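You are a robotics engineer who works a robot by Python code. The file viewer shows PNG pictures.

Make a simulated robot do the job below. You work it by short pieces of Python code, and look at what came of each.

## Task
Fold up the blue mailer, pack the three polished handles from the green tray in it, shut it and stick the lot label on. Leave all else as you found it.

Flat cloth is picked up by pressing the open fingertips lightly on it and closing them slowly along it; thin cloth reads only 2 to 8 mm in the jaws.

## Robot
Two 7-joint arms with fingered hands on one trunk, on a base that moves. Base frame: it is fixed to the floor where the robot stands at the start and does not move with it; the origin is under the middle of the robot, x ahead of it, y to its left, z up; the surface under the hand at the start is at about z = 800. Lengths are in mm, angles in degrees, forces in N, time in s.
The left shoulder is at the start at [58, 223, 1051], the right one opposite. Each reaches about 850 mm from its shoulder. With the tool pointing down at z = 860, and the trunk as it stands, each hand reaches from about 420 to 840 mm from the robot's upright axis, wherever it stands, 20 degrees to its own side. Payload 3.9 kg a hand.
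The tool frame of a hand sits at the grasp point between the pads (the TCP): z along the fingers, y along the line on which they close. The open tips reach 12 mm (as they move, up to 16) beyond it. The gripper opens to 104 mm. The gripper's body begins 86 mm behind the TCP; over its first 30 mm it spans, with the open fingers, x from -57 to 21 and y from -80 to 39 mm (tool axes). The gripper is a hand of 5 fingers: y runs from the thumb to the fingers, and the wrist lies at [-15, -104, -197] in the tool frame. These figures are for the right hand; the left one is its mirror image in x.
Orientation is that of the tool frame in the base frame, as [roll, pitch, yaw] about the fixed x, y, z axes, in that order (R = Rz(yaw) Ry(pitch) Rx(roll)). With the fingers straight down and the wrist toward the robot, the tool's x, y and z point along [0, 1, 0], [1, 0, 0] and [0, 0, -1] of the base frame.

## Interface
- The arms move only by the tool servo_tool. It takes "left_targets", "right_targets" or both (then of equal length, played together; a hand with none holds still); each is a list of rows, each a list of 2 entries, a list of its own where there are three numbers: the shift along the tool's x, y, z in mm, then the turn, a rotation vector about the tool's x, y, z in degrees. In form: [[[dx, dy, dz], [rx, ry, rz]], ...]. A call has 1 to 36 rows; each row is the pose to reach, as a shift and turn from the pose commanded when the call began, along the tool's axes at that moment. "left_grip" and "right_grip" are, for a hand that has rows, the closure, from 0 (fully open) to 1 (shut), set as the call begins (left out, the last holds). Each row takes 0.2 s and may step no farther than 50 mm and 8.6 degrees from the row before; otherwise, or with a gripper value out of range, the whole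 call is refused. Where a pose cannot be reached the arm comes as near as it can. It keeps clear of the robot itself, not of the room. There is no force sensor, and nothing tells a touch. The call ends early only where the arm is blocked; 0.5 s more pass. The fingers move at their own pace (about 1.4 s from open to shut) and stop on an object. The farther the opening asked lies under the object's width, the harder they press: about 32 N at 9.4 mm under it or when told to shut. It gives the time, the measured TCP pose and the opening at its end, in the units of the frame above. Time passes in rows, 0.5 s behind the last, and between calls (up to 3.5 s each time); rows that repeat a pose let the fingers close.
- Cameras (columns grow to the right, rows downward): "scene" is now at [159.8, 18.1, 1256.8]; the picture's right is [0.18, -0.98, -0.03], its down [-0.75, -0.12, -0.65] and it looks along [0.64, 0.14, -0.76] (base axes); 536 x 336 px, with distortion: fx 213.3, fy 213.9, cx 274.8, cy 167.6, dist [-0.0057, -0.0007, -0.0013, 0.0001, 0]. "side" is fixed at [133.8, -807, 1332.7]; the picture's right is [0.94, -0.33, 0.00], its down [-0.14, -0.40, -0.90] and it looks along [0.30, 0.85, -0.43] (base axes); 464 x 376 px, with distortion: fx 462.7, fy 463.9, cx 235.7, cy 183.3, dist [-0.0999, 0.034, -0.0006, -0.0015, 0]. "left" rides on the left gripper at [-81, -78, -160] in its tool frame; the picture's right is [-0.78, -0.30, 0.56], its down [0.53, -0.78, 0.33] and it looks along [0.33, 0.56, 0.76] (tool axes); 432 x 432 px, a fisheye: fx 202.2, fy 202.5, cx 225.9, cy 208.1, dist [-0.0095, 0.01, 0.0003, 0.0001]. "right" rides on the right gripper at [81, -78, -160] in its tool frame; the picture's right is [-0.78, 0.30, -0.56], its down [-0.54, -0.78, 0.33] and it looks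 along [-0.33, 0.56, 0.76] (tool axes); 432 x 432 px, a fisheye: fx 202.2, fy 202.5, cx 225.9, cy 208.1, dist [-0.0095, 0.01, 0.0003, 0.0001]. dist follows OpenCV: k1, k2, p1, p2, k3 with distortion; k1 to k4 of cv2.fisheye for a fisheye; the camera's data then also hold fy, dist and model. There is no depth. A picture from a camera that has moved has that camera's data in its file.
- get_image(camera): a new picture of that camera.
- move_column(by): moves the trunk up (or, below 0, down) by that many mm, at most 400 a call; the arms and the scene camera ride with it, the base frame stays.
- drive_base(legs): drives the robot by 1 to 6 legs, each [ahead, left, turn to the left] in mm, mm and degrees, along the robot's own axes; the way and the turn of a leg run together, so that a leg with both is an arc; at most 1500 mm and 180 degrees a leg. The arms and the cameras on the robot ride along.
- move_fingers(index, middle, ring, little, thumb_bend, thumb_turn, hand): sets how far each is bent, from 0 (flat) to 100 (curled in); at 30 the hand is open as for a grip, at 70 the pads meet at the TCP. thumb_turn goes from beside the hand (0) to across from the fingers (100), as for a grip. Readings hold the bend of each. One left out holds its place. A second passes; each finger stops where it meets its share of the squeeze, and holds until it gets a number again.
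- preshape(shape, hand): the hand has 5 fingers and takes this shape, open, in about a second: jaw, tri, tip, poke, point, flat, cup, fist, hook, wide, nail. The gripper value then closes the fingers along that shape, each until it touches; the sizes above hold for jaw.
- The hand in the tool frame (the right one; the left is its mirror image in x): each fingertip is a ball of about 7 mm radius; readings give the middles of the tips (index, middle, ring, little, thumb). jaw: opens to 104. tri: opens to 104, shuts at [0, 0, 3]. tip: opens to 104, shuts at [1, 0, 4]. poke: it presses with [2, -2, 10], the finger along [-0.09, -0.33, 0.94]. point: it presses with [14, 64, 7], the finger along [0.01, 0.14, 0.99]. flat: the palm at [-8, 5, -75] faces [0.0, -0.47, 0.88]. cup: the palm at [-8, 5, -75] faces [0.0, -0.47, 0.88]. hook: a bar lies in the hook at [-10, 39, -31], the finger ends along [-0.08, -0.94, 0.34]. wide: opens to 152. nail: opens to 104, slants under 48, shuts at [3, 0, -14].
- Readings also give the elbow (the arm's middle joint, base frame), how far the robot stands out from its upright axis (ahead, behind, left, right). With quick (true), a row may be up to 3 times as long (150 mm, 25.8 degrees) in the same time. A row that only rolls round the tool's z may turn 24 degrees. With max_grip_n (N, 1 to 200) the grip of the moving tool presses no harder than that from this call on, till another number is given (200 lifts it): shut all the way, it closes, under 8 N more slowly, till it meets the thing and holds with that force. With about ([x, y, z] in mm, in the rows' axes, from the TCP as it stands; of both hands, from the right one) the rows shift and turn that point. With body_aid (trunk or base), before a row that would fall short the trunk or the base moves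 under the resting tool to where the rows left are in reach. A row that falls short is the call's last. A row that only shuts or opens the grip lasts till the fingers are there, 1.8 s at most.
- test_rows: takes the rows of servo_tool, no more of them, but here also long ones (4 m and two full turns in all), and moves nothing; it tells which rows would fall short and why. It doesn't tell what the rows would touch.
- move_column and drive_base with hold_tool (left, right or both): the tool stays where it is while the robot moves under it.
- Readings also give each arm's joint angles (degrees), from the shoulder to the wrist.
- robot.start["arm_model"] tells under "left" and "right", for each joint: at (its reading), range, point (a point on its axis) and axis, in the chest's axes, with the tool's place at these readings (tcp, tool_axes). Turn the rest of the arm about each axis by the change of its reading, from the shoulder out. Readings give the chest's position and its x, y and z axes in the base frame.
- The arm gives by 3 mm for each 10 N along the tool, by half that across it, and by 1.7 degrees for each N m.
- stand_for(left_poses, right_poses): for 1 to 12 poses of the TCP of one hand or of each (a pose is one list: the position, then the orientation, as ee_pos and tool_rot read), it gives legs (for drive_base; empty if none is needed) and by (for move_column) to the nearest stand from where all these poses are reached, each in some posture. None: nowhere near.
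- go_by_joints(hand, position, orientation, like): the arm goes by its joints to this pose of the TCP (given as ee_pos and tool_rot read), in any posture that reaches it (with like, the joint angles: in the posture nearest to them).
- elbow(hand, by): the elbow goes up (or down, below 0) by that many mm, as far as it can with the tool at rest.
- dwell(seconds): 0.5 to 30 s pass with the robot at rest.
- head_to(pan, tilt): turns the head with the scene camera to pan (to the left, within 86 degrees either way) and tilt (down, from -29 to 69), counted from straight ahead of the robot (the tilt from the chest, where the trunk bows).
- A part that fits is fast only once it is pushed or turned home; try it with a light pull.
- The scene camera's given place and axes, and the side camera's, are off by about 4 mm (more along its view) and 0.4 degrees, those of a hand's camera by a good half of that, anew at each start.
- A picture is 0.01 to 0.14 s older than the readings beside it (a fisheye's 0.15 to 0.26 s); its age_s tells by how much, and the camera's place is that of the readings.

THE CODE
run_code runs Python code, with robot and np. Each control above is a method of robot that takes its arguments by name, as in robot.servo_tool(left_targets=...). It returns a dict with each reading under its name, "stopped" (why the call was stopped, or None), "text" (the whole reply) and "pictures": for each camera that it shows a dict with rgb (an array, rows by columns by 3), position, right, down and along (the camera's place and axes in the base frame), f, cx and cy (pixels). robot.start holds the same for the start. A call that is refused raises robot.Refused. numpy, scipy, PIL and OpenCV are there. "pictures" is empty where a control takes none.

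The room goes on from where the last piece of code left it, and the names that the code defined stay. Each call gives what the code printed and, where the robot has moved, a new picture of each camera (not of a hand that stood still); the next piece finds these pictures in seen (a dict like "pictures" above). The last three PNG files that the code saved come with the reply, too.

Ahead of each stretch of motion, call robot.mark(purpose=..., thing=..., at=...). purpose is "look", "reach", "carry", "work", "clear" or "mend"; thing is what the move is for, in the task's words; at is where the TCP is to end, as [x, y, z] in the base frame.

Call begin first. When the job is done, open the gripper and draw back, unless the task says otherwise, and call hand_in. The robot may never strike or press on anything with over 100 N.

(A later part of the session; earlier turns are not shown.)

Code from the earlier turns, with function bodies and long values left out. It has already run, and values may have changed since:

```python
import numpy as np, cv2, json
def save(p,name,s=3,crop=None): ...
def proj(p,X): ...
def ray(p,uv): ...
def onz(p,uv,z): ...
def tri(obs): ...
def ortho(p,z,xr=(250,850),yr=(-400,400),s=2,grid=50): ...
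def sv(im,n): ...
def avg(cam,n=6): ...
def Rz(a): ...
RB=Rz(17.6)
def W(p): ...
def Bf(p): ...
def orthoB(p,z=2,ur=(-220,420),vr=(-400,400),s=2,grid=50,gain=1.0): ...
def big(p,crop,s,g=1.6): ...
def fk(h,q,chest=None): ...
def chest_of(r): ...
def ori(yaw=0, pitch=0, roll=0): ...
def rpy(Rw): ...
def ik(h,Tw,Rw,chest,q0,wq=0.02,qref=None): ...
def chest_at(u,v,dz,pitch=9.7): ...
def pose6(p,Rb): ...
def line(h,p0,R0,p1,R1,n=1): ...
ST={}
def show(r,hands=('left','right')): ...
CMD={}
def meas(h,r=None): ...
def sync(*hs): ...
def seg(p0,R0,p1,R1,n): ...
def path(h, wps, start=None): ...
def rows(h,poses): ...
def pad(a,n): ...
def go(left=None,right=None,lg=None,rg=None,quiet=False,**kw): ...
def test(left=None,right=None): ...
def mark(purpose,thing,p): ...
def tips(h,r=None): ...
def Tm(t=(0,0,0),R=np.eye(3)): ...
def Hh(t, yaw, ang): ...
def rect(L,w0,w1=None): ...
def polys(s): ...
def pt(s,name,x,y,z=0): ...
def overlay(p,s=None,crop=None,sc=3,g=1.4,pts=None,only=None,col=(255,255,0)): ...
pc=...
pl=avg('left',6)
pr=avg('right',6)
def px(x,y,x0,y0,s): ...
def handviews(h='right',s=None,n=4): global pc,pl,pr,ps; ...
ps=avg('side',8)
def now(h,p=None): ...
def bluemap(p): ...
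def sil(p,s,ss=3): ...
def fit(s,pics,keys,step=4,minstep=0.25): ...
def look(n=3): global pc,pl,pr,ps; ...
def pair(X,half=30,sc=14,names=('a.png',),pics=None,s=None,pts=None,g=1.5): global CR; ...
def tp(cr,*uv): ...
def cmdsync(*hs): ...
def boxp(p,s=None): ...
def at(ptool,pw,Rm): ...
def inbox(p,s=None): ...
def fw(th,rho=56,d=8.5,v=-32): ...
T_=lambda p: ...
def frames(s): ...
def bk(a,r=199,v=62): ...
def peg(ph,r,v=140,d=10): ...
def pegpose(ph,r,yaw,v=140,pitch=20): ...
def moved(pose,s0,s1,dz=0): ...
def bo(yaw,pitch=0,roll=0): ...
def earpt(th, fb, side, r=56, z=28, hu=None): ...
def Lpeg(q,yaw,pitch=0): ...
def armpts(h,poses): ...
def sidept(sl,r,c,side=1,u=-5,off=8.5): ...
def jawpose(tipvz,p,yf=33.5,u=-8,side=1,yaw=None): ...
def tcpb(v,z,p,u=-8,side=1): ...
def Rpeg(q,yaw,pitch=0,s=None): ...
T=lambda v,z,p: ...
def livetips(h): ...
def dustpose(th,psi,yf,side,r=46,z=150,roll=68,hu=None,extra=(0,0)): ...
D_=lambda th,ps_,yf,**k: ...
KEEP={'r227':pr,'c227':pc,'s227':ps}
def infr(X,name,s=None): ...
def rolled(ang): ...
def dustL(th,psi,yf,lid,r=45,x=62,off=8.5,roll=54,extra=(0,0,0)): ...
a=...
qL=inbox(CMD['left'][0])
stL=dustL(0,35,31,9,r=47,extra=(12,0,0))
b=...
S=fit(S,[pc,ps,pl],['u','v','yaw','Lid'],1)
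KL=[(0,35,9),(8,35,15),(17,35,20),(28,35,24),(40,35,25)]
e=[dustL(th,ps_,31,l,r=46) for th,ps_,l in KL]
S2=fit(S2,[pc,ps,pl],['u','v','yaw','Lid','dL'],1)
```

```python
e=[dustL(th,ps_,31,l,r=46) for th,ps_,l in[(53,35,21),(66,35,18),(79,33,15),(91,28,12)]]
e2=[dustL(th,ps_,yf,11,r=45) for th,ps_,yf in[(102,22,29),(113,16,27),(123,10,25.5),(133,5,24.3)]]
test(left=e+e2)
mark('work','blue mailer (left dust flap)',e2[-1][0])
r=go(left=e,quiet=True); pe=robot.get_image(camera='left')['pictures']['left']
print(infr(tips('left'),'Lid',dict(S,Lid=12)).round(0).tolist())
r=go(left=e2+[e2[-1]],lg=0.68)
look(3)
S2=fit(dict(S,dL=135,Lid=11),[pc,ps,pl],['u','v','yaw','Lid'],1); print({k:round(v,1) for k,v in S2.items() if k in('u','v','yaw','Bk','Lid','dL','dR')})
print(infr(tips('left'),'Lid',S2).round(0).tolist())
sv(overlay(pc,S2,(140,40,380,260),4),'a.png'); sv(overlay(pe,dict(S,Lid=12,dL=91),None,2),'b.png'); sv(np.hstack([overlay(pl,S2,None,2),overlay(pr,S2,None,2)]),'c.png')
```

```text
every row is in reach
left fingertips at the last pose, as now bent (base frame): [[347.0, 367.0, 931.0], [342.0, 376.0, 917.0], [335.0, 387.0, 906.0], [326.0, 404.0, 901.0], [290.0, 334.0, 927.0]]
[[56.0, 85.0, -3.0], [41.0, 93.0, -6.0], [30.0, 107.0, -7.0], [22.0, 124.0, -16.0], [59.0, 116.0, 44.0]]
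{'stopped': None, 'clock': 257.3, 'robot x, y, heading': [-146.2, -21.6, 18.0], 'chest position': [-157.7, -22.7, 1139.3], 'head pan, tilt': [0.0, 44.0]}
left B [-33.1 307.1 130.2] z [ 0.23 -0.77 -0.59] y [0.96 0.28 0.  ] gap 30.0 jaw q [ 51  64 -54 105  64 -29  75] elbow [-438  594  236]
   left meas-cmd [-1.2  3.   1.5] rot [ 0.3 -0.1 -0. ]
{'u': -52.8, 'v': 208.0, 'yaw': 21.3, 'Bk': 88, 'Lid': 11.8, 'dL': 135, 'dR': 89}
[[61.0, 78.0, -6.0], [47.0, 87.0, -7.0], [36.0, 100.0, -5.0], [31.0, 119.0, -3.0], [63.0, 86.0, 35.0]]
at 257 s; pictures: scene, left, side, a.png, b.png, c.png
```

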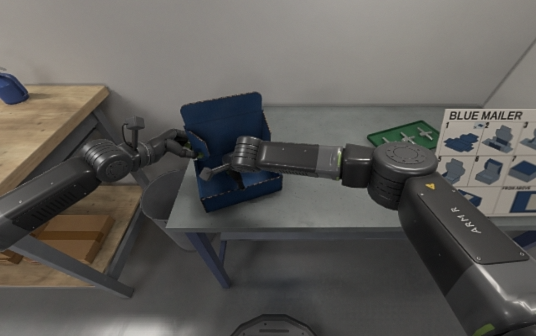

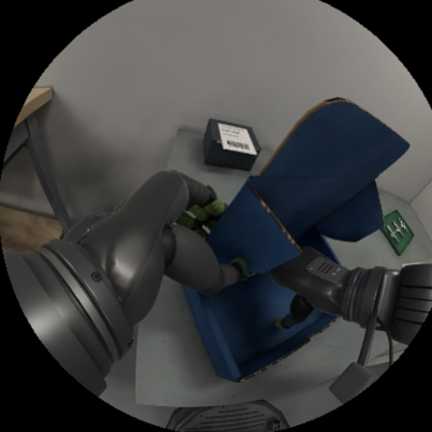

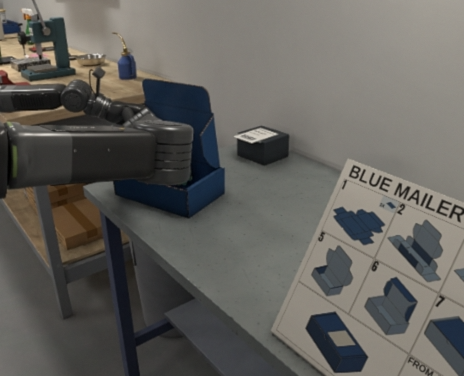

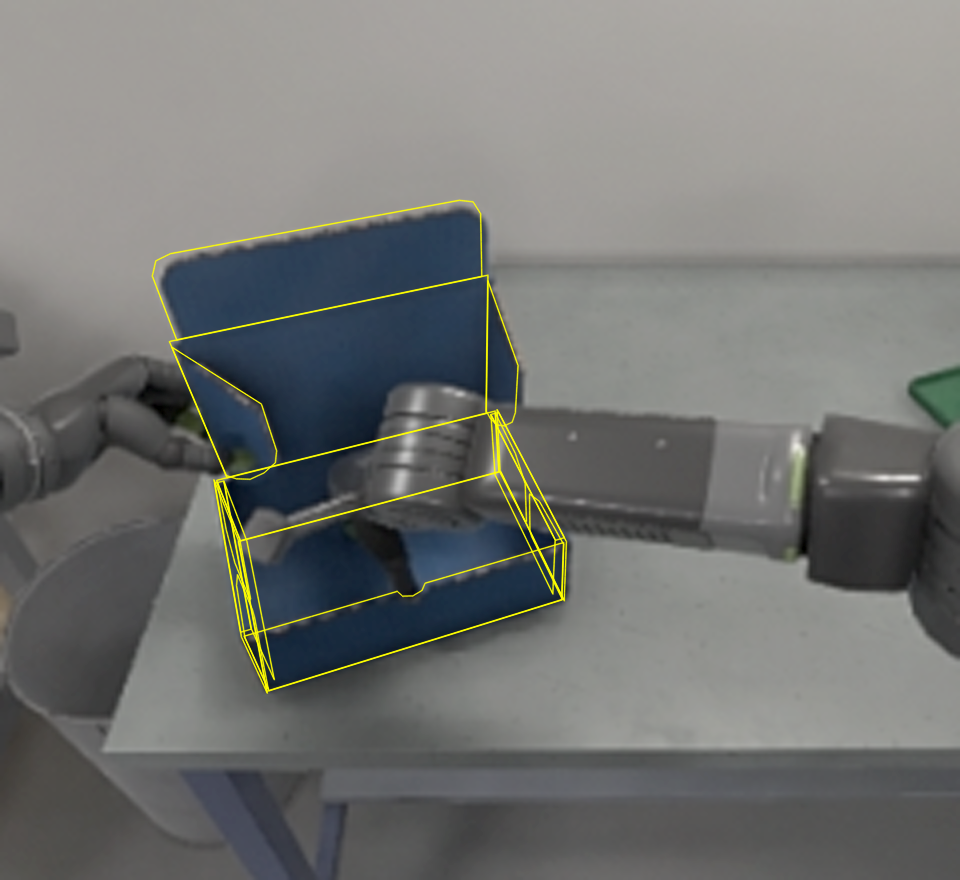

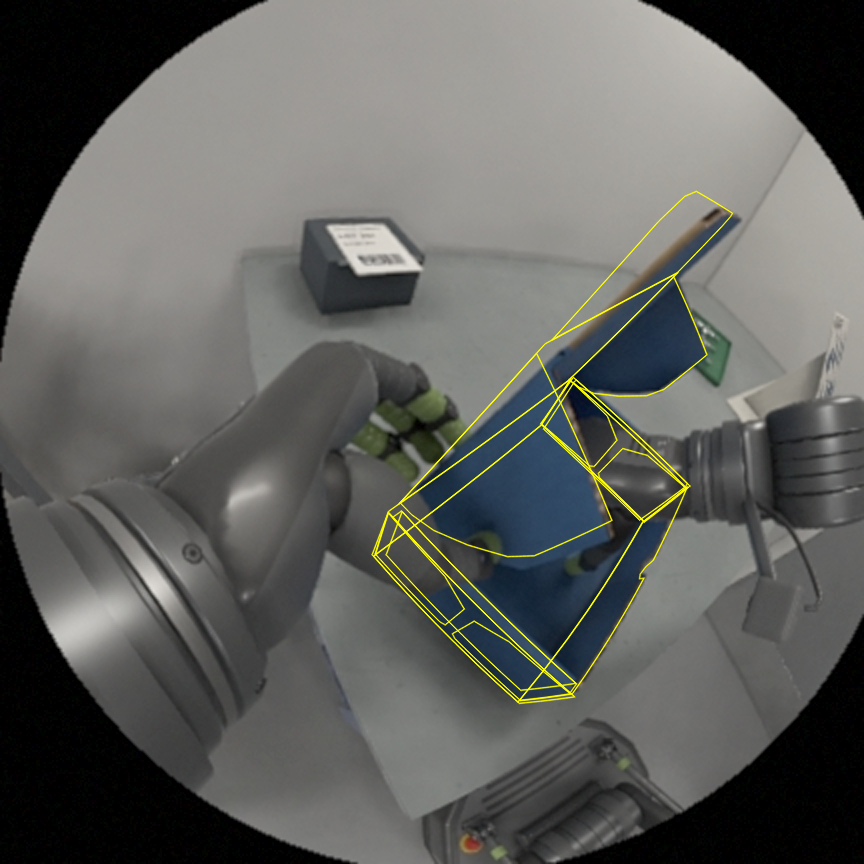

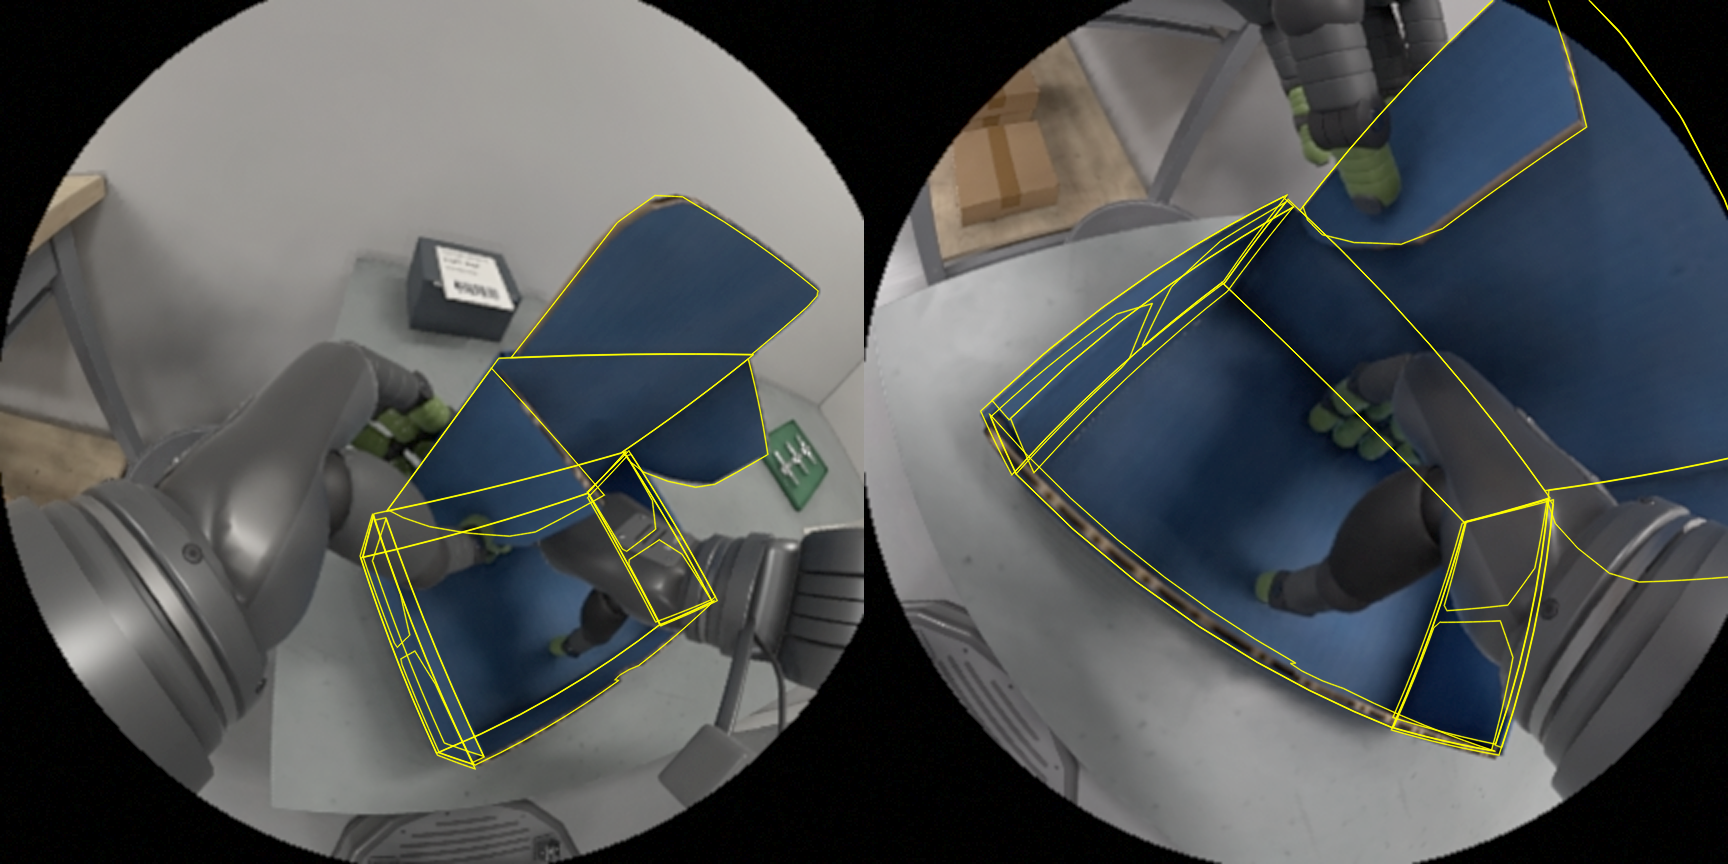

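```python
S.update(Lid=11.5,dL=135); KEEP['l257']=pl
p=KEEP['c227']; sv(big(p,(336,0,536,336),4),'a.png')
p=KEEP['l251']; sv(big(KEEP['r236'],(0,0,432,432),2),'b.png')
sv(big(ps,(232,130,464,376),4),'c.png')
```

```text
at 257 s; pictures: a.png, b.png, c.png
```

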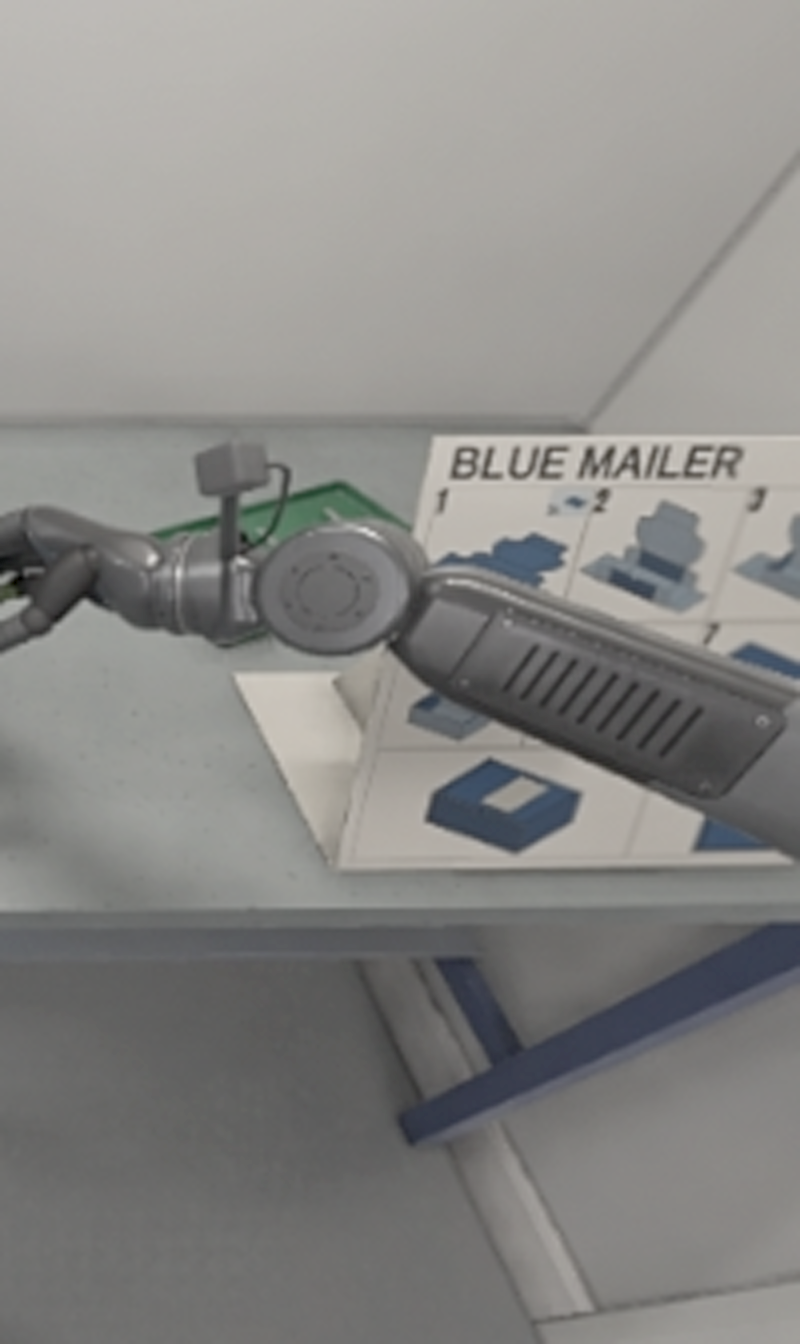

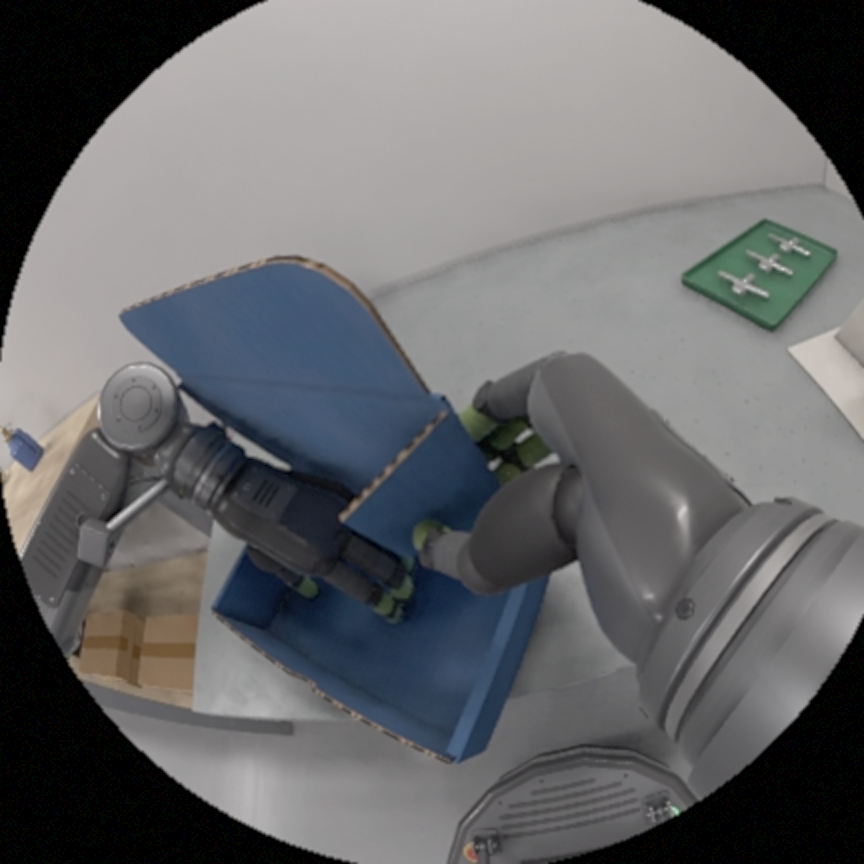

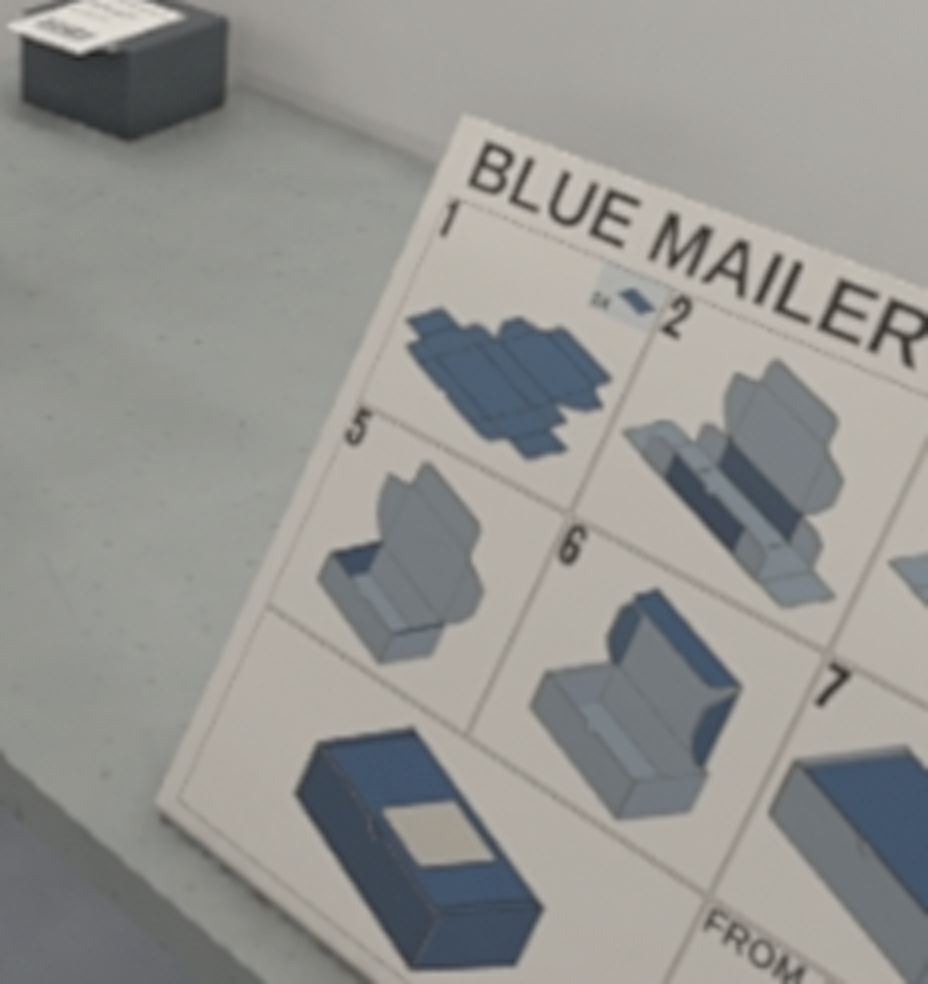

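```python
p=KEEP['c227']
for nm,(x,y),z in[('corner',(587,428),800),('leg foot',(412,1142),0),('skirt',(360,962),0),('skirt',(535,1325),0),('card BL',(335,868),800),('foot back',(235,675),800),('support',(335,675),800)]:
    print(nm,Bf(onz(p,px(x,y,336,0,4),z)).round(0))
X,e_=tri([(p,px(432,437,336,0,4)),(ps,px(463,116,232,130,4))]); print('card top',Bf(X).round(0),e_)
ch=chest_of(ST); print(ch); T_,A_,pts=fk('left',ST['left_joint angles'],ch); print(Bf(pts).round(0)); print(np.linalg.norm(pts[3]-pts[1]),np.linalg.norm(pts[5]-pts[3]))
print(Bf(np.r_[ST['robot x, y, heading'][:2],800]))
```

```text
corner [ 402. -883.    0.]
leg foot [-162. -848. -800.]
skirt [ 104. -896. -800.]
skirt [-372. -899. -800.]
card BL [-174. -329.    0.]
foot back [  12. -325.    0.]
support [  13. -412.    0.]
card top [ -24. -325.  261.] [array([ 0.3, -1.1]), array([-0.8,  1.5])]
(array([-157.7,  -22.7, 1139.3]), array([[ 0.9491, -0.3086,  0.0634],
       [ 0.3077,  0.9512,  0.0225],
       [-0.0672, -0.0019,  0.9977]]))
[[-563.  239.  337.]
 [-563.  308.  337.]
 [-532.  396.  307.]
 [-440.  595.  236.]
 [-350.  555.  231.]
 [-182.  437.  235.]
 [-140.  412.  209.]]
328.1917096837159 303.01203755929487
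[-589.22486147   84.52019067    0.        ]
at 257 s; pictures: none, as the robot has not moved
```

```python
b=[dustL(th,ps_,31,11,r=46) for th,ps_ in[(125,8),(111,14),(96,19),(82,22)]]
b+=path('left',[(*dustL(82,24,31,11,r=46,extra=(-4,45,0)),24),(np.array([-269,437,130.]),ori(-38),35)],start=b[-1])
a=[CMD['right']]*4+path('right',[(boxp([4,10,40]),None,17),(boxp([-3,8,100]),None,30),(boxp([-110,-20,105]),bo(0),37),(np.array([-175,-20,100.]),ori(10),40),(np.array([-176,-145,60.]),ori(0),40)])
print(len(a),len(b)); test(left=b,right=a); armpts('left',b[::4]+b[-1:]); armpts('right',a[::4]+a[-1:])
mark('clear','blue mailer',b[-1][0])
r=go(left=b,right=a,lg=0.5)
look(3); S.update(dL=89)
S=fit(S,[pc,ps,pl,pr],['u','v','yaw','Lid','dL','dR'],2); print({k:round(v,1) for k,v in S.items() if k in('u','v','yaw','Bk','Lid','dL','dR')})
sv(overlay(pc,S,(140,40,380,260),4),'a.png'); sv(overlay(ps,S,(80,60,340,300),3),'b.png'); sv(np.hstack([overlay(pl,S,None,2),overlay(pr,S,None,2)]),'c.png')
```

```text
22 14
every row is in reach
left fingertips at the last pose, as now bent (base frame): [[69.0, 399.0, 926.0], [77.0, 414.0, 925.0], [83.0, 430.0, 929.0], [85.0, 445.0, 941.0], [33.0, 420.0, 927.0]]
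right fingertips at the last pose, as now bent (base frame): [[359.0, -96.0, 856.0], [365.0, -112.0, 856.0], [369.0, -127.0, 860.0], [376.0, -142.0, 874.0], [273.0, -129.0, 857.0]]
[ 52  63 -54 102  74 -28  64] err 0.0 elbow [-436.  593.  236.] wrist [-171.  447.  232.]
[ 42  61 -36  90 109 -45  18] err 0.0 elbow [-448.  589.  213.] wrist [-153.  523.  232.]
[ 36  78 -34 103 112 -48   1] err 0.0 elbow [-510.  626.  278.] wrist [-218.  545.  276.]
[ 38 103 -45 125 110 -39 -16] err 0.0 elbow [-587.  630.  394.] wrist [-314.  521.  320.]
[ 39 109 -48 130 107 -36 -19] err 0.0 elbow [-609.  622.  421.] wrist [-342.  513.  327.]
[ 81   2 -97  73  50 -54  53] err 0.0 elbow [-241. -130.  262.] wrist [-134.  148.  203.]
[ 82   3 -96  74  51 -55  53] err 0.0 elbow [-240. -130.  268.] wrist [-134.  148.  215.]
[ 88   4 -93  79  56 -60  52] err 0.0 elbow [-234. -139.  302.] wrist [-138.  147.  277.]
[ 90  16 -92 109  49 -78  77] err 0.0 elbow [-240. -207.  313.] wrist [-240.   96.  302.]
[ 89  39 -93 127  47 -80  81] err 0.0 elbow [-292. -325.  313.] wrist [-269.  -23.  298.]
[ 85  61 -96 133  41 -73  79] err 0.0 elbow [-385. -414.  309.] wrist [-279. -133.  267.]
[ 84  66 -97 132  40 -70  78] err 0.0 elbow [-411. -429.  309.] wrist [-280. -160.  257.]
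{'stopped': None, 'clock': 262.8, 'robot x, y, heading': [-146.2, -21.6, 18.0], 'chest position': [-156.8, -23.7, 1139.1], 'head pan, tilt': [0.0, 44.0]}
left B [-270.2  438.   128.6] z [ 0. -0. -1.] y [ 0.79 -0.62  0.01] gap 52.2 jaw q [ 44 109 -52 131 107 -36 -20] elbow [-614  622  415]
right B [-173.  -143.1   62.6] z [-0. -0. -1.] y [ 1. -0. -0.] gap 76.3 jaw q [ 87  66 -99 132  41 -70  78] elbow [-407 -427  316]
   left meas-cmd [-1.2  1.  -1.4] rot [-0.3 -0.2 -0.2]
   right meas-cmd [3.  1.9 2.6] rot [-0.2  0.2 -0. ]
{'u': -51.8, 'v': 206.8, 'yaw': 19.9, 'Bk': 88, 'Lid': 11.5, 'dL': 88.0, 'dR': 95.5}
at 263 s; pictures: scene, right, left, side, a.png, b.png, c.png
```

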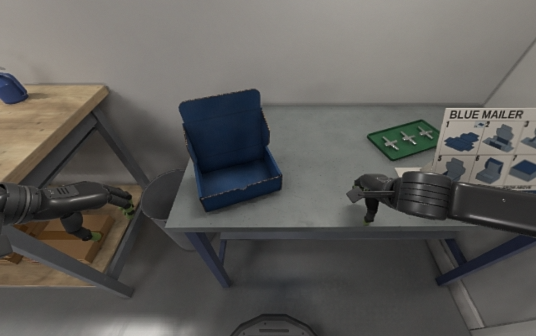

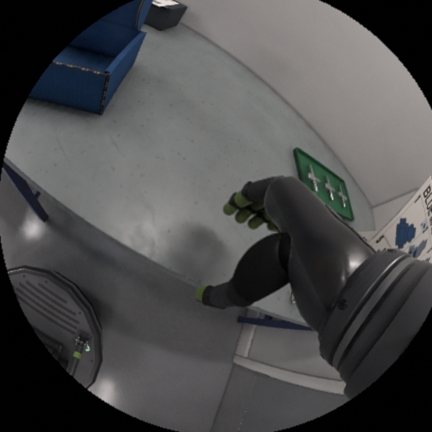

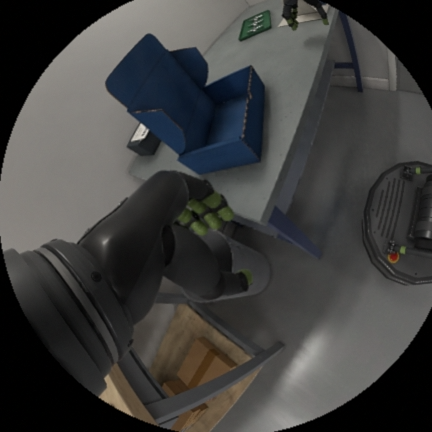

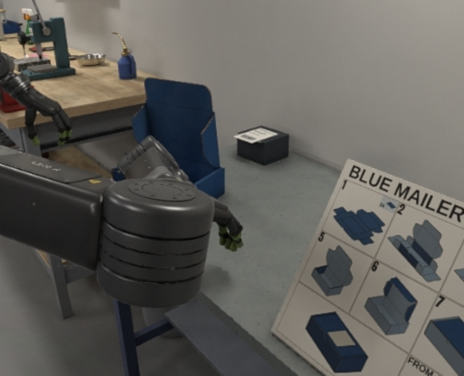

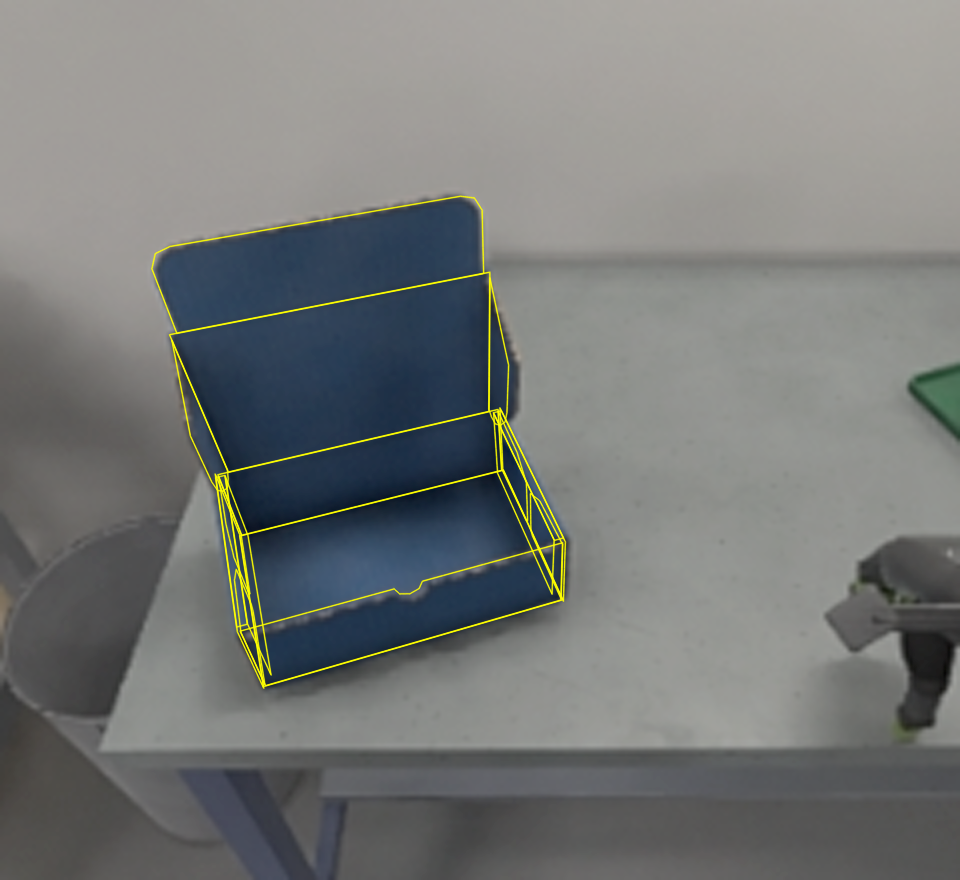

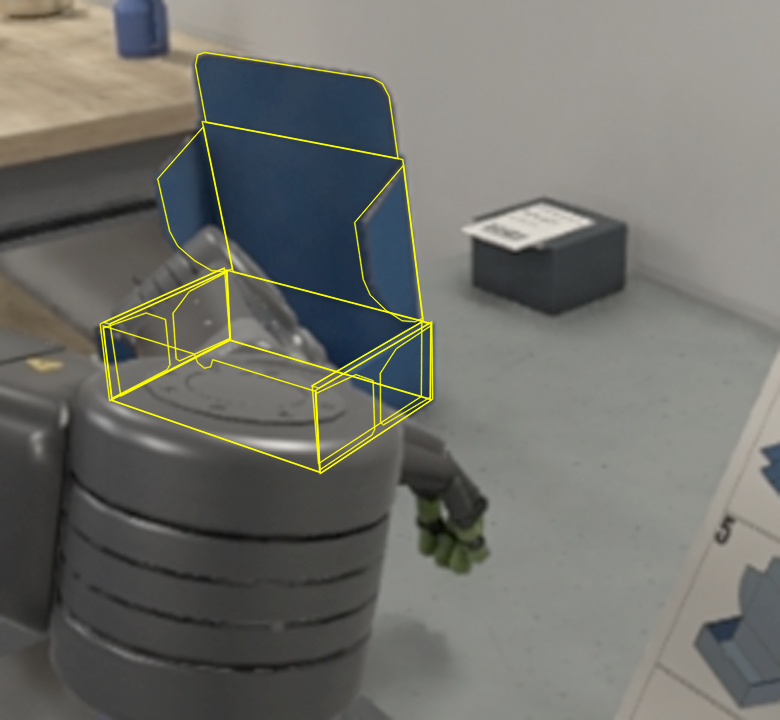

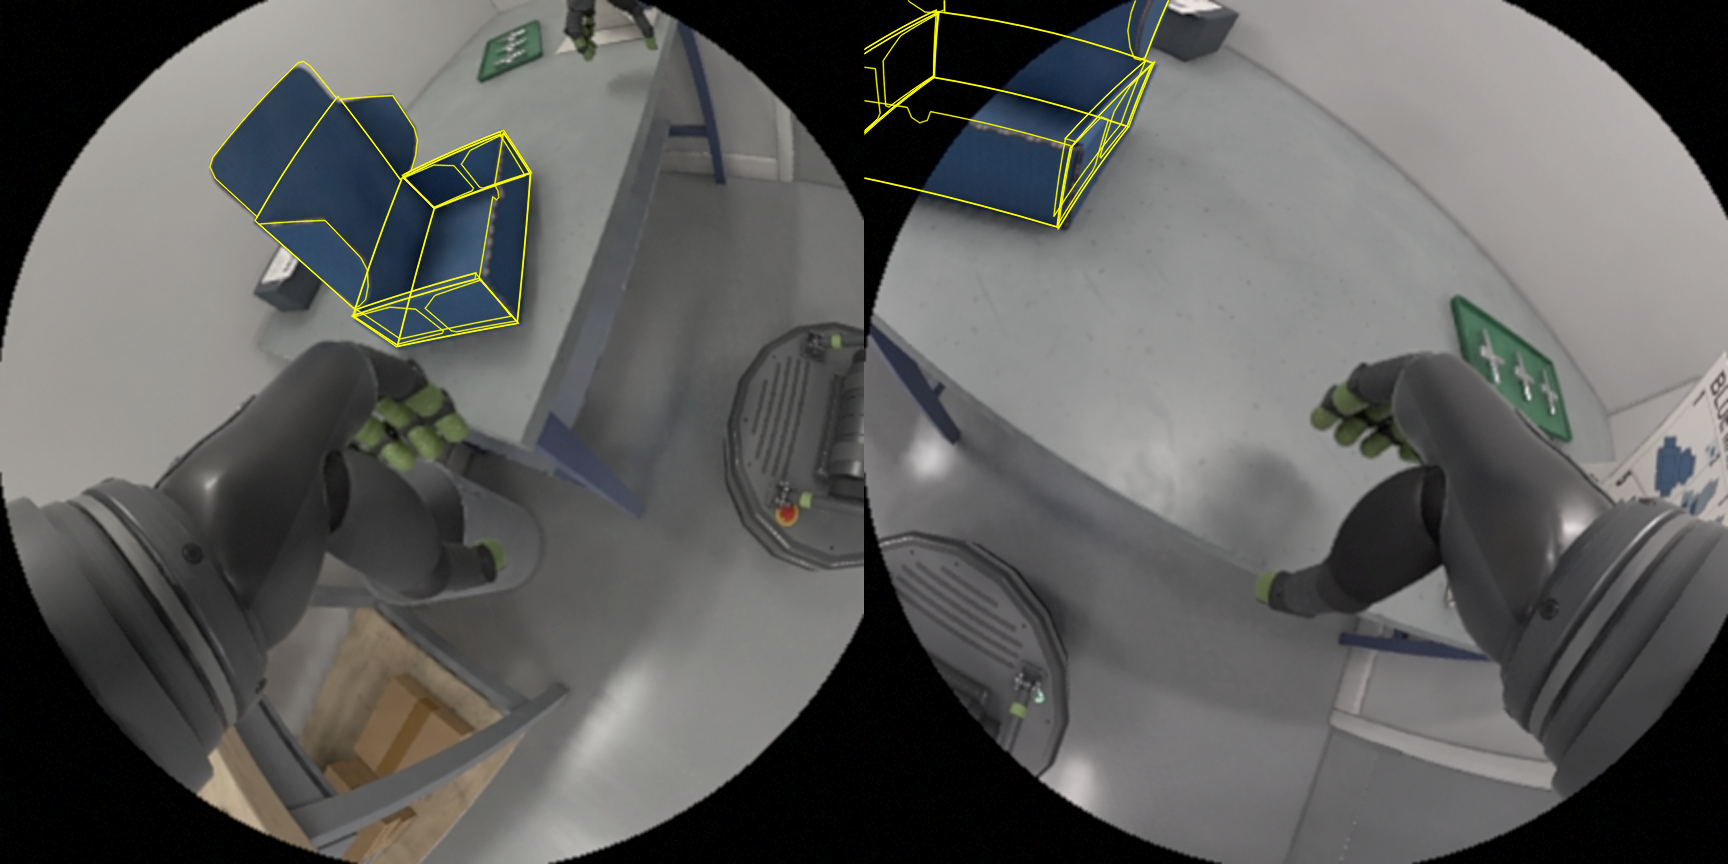

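```python
S.update(u=-53.5,v=206,yaw=20.8,Lid=11,dL=88,dR=89)
mark('reach','polished handles (green tray)',[-22,-186,130])
r=robot.elbow(hand='right',by=-180); show(r,['right'])
def robotB():
    x,y,h=ST['robot x, y, heading']; return Bf([x,y,800])[:2],h-17.6
def leg(dest,hd):
    p,h=robotB(); th=np.radians(hd-h); d=np.array(dest,float)-p
    a=np.radians(h)+th/2; k=1 if abs(th)<1e-6 else (th/2)/np.sin(th/2)
    return [round(float(k*(d[0]*np.cos(a)+d[1]*np.sin(a))),1),round(float(k*(-d[0]*np.sin(a)+d[1]*np.cos(a))),1),round(float(hd-h),1)]
L1=leg([-639,-45],-32); print(L1)
r=robot.drive_base(legs=[L1]); show(r); print(robotB(),r['stands out'])
```

```text
{'stopped': None, 'clock': 264.9, 'robot x, y, heading': [-146.2, -21.6, 18.0], 'chest position': [-157.1, -23.3, 1140.5], 'head pan, tilt': [0.0, 44.0]}
right B [-173.3 -143.    62.5] z [-0. -0. -1.] y [ 1. -0. -0.] gap 76.3 jaw q [ 28  49 -29 132  32 -92  48] elbow [-450 -378  143]
[-12.8, -140.0, -32.4]
{'stopped': None, 'clock': 267.0, 'robot x, y, heading': [-154.3, -165.4, -14.3], 'chest position': [-166.2, -161.3, 1140.4], 'head pan, tilt': [0.0, 44.0]}
left B [-183.    80.   126.3] z [-0.   -0.01 -1.  ] y [ 0.34 -0.94  0.01] gap 52.2 jaw q [ 43 109 -52 131 106 -36 -20] elbow [-370  416  412]
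right B [-407.7 -462.9   62.5] z [-0. -0. -1.] y [ 0.85 -0.53 -0.  ] gap 76.3 jaw q [ 28  49 -30 132  32 -92  49] elbow [-768 -515  144]
(array([-640.42649616,  -50.09943124]), -31.900000000000002) [487.0, 392.0, 611.0, 541.0]
at 267 s; pictures: scene, right, left, side
```

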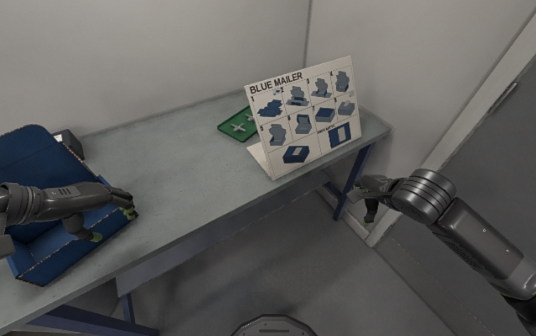

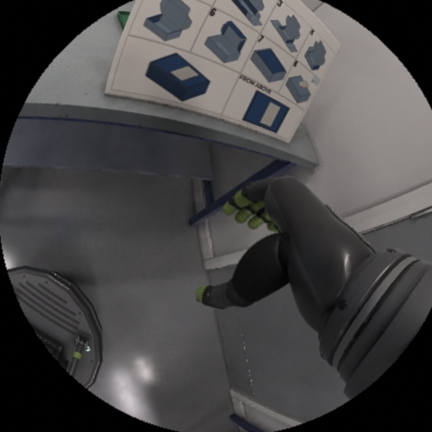

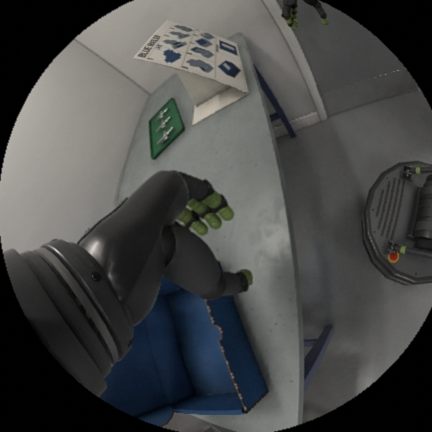

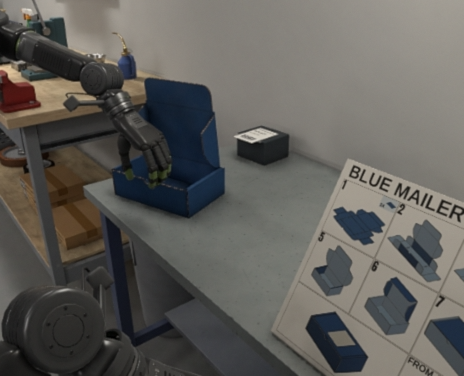

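```python
sync('left','right')
look(6); KEEP['r267']=pr; KEEP['c267']=pc
def onv(p,uv,v):
    o=Bf(p['position']); d=RB.T@ray(p,uv); return o+d*(v-o[1])/d[1]
for uv in[(493,98),(516,83)]: print('door handle',onv(pc,uv,-840).round(0))
for uv in[(372,243),(536,25)]: print('frame',onv(pc,uv,-890).round(0))
A0=np.array([-174,-328,0.]); A1=np.array([-24,-325,261.]); up=(A1-A0)/np.linalg.norm(A1-A0)
def card(p,s=3):
    hs=305-np.arange(310*s)/s; ws=np.arange(450*s)/s-10
    Wd,Hh_=np.meshgrid(ws,hs); X=A0+Hh_[...,None]*up+Wd[...,None]*np.array([0,-1,0])
    uv=proj(p,W(X)).astype(np.float32); im=cv2.remap(p['rgb'],uv[...,0],uv[...,1],cv2.INTER_CUBIC); return (255*(im/255.)**(1/1.3)).astype(np.uint8)
sv(card(pr),'a.png'); sv(card(pc),'b.png')
```

```text
door handle [-423. -840.  264.]
door handle [-440. -840.  312.]
frame [-412. -890. -724.]
frame [-389. -890.  412.]
at 267 s; pictures: a.png, b.png
```

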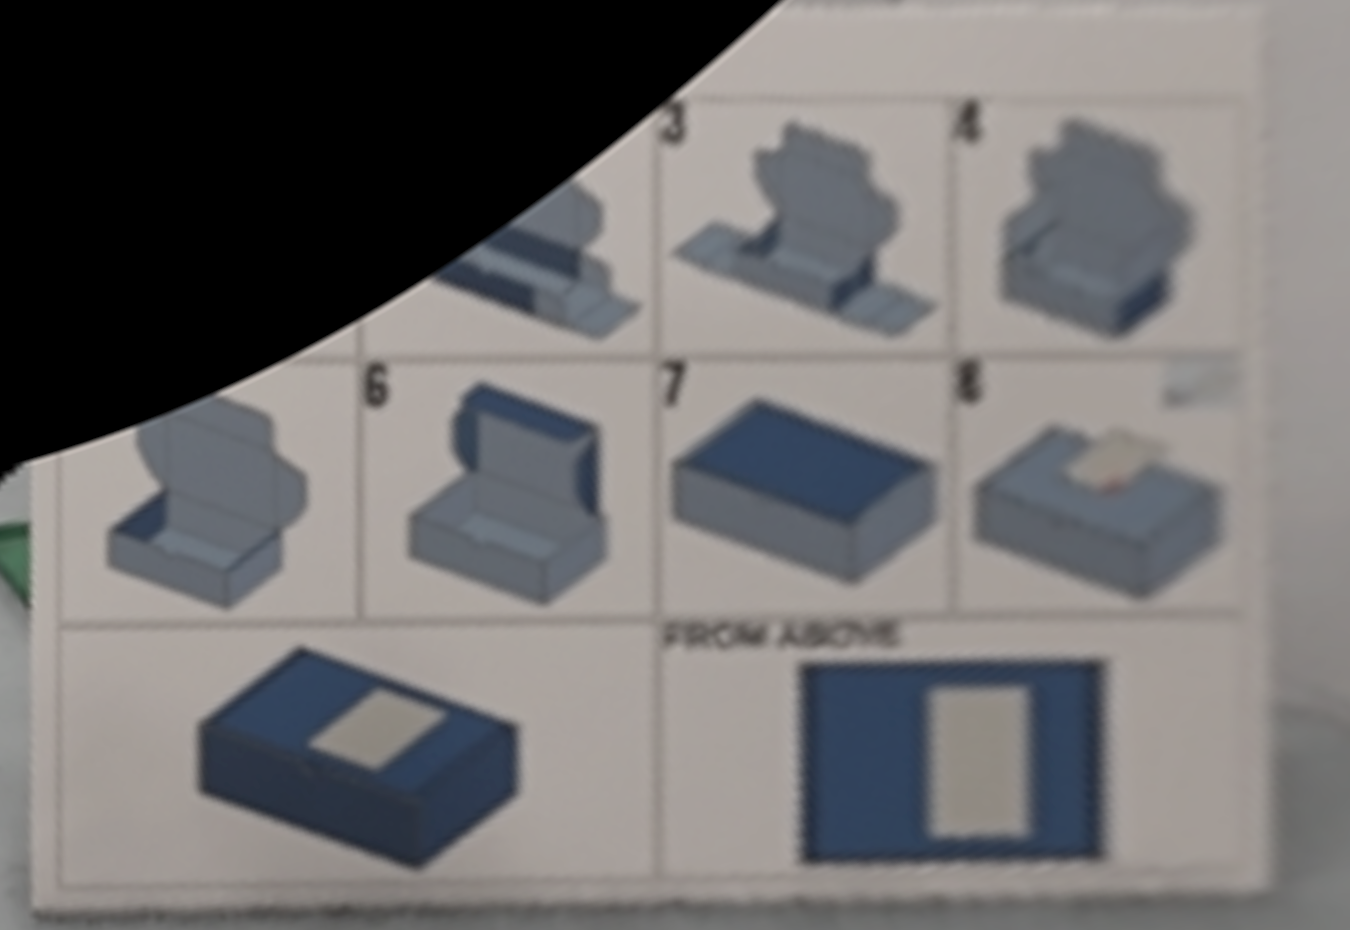

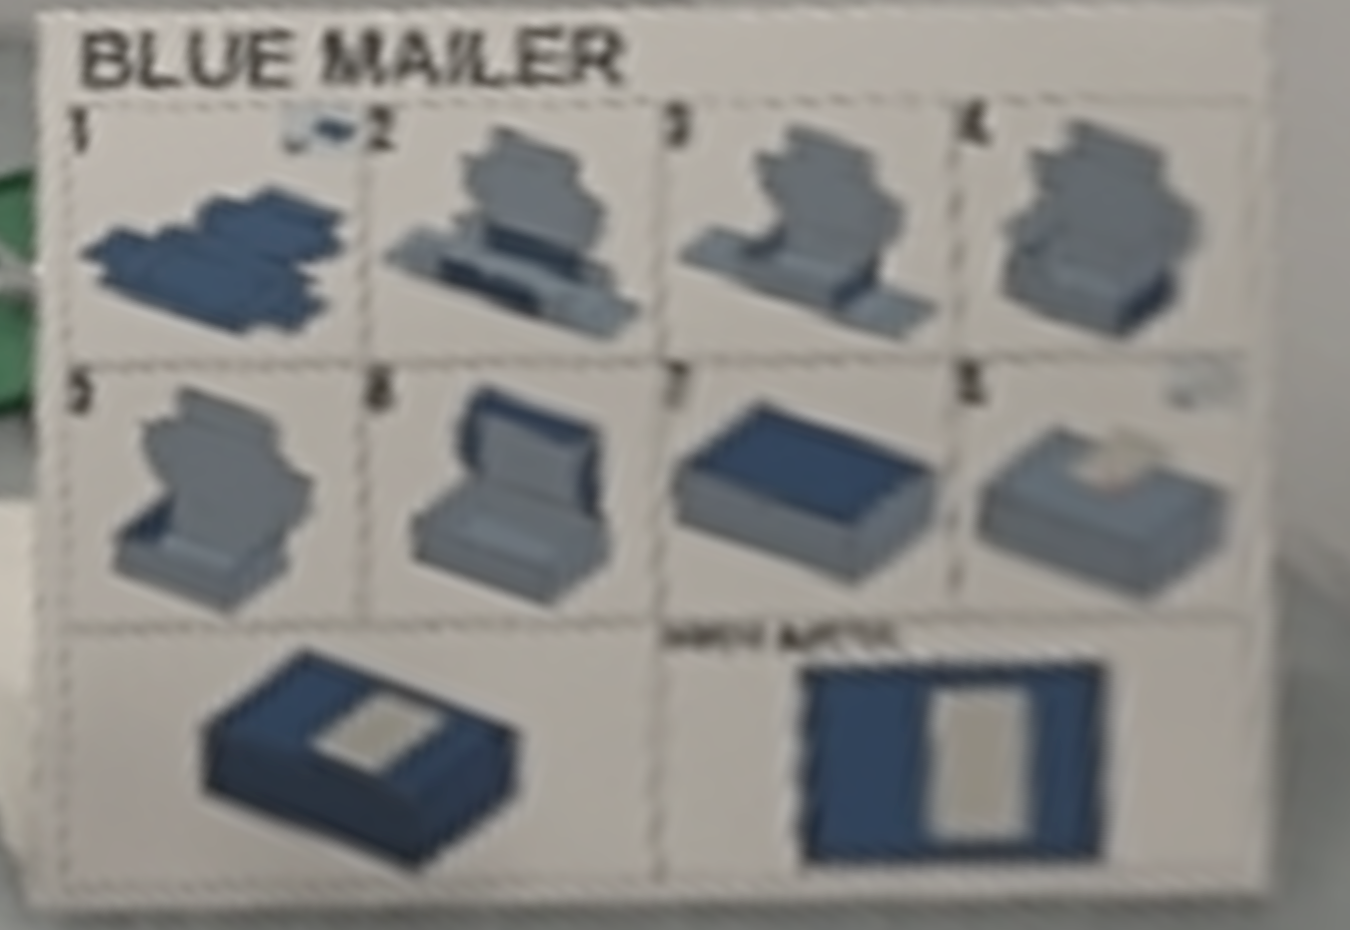

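```python
L2=leg([-472,-298],-32); print(L2)
r=robot.drive_base(legs=[L2]); show(r); print(robotB(),r['stands out'])
sync('left','right')
look(5); KEEP['c270']=pc; KEEP['l270']=pl
sv(orthoB(pc,12,(40,320),(-600,-260),3),'b.png'); sv(orthoB(pl,12,(40,320),(-600,-260),3),'c.png')
sv(overlay(pc,S,None,2),'a.png')
```

```text
[274.1, -121.2, -0.1]
{'stopped': None, 'clock': 269.5, 'robot x, y, heading': [77.2, -344.5, -14.3], 'chest position': [66.0, -341.2, 1139.7], 'head pan, tilt': [0.0, 44.0]}
left B [ -17.7 -162.3  127.4] z [ 0.   -0.01 -1.  ] y [ 0.34 -0.94  0.01] gap 52.2 jaw q [ 43 109 -52 131 106 -36 -20] elbow [-208  177  414]
right B [-246.  -704.8   63. ] z [-0.  0. -1.] y [ 0.84 -0.54 -0.  ] gap 76.3 jaw q [ 28  49 -30 132  32 -92  49] elbow [-603 -757  145]
(array([-473.917304  , -290.81450955]), -31.900000000000002) [488.0, 392.0, 610.0, 542.0]
at 269 s; pictures: scene, right, left, side, b.png, c.png, a.png
```

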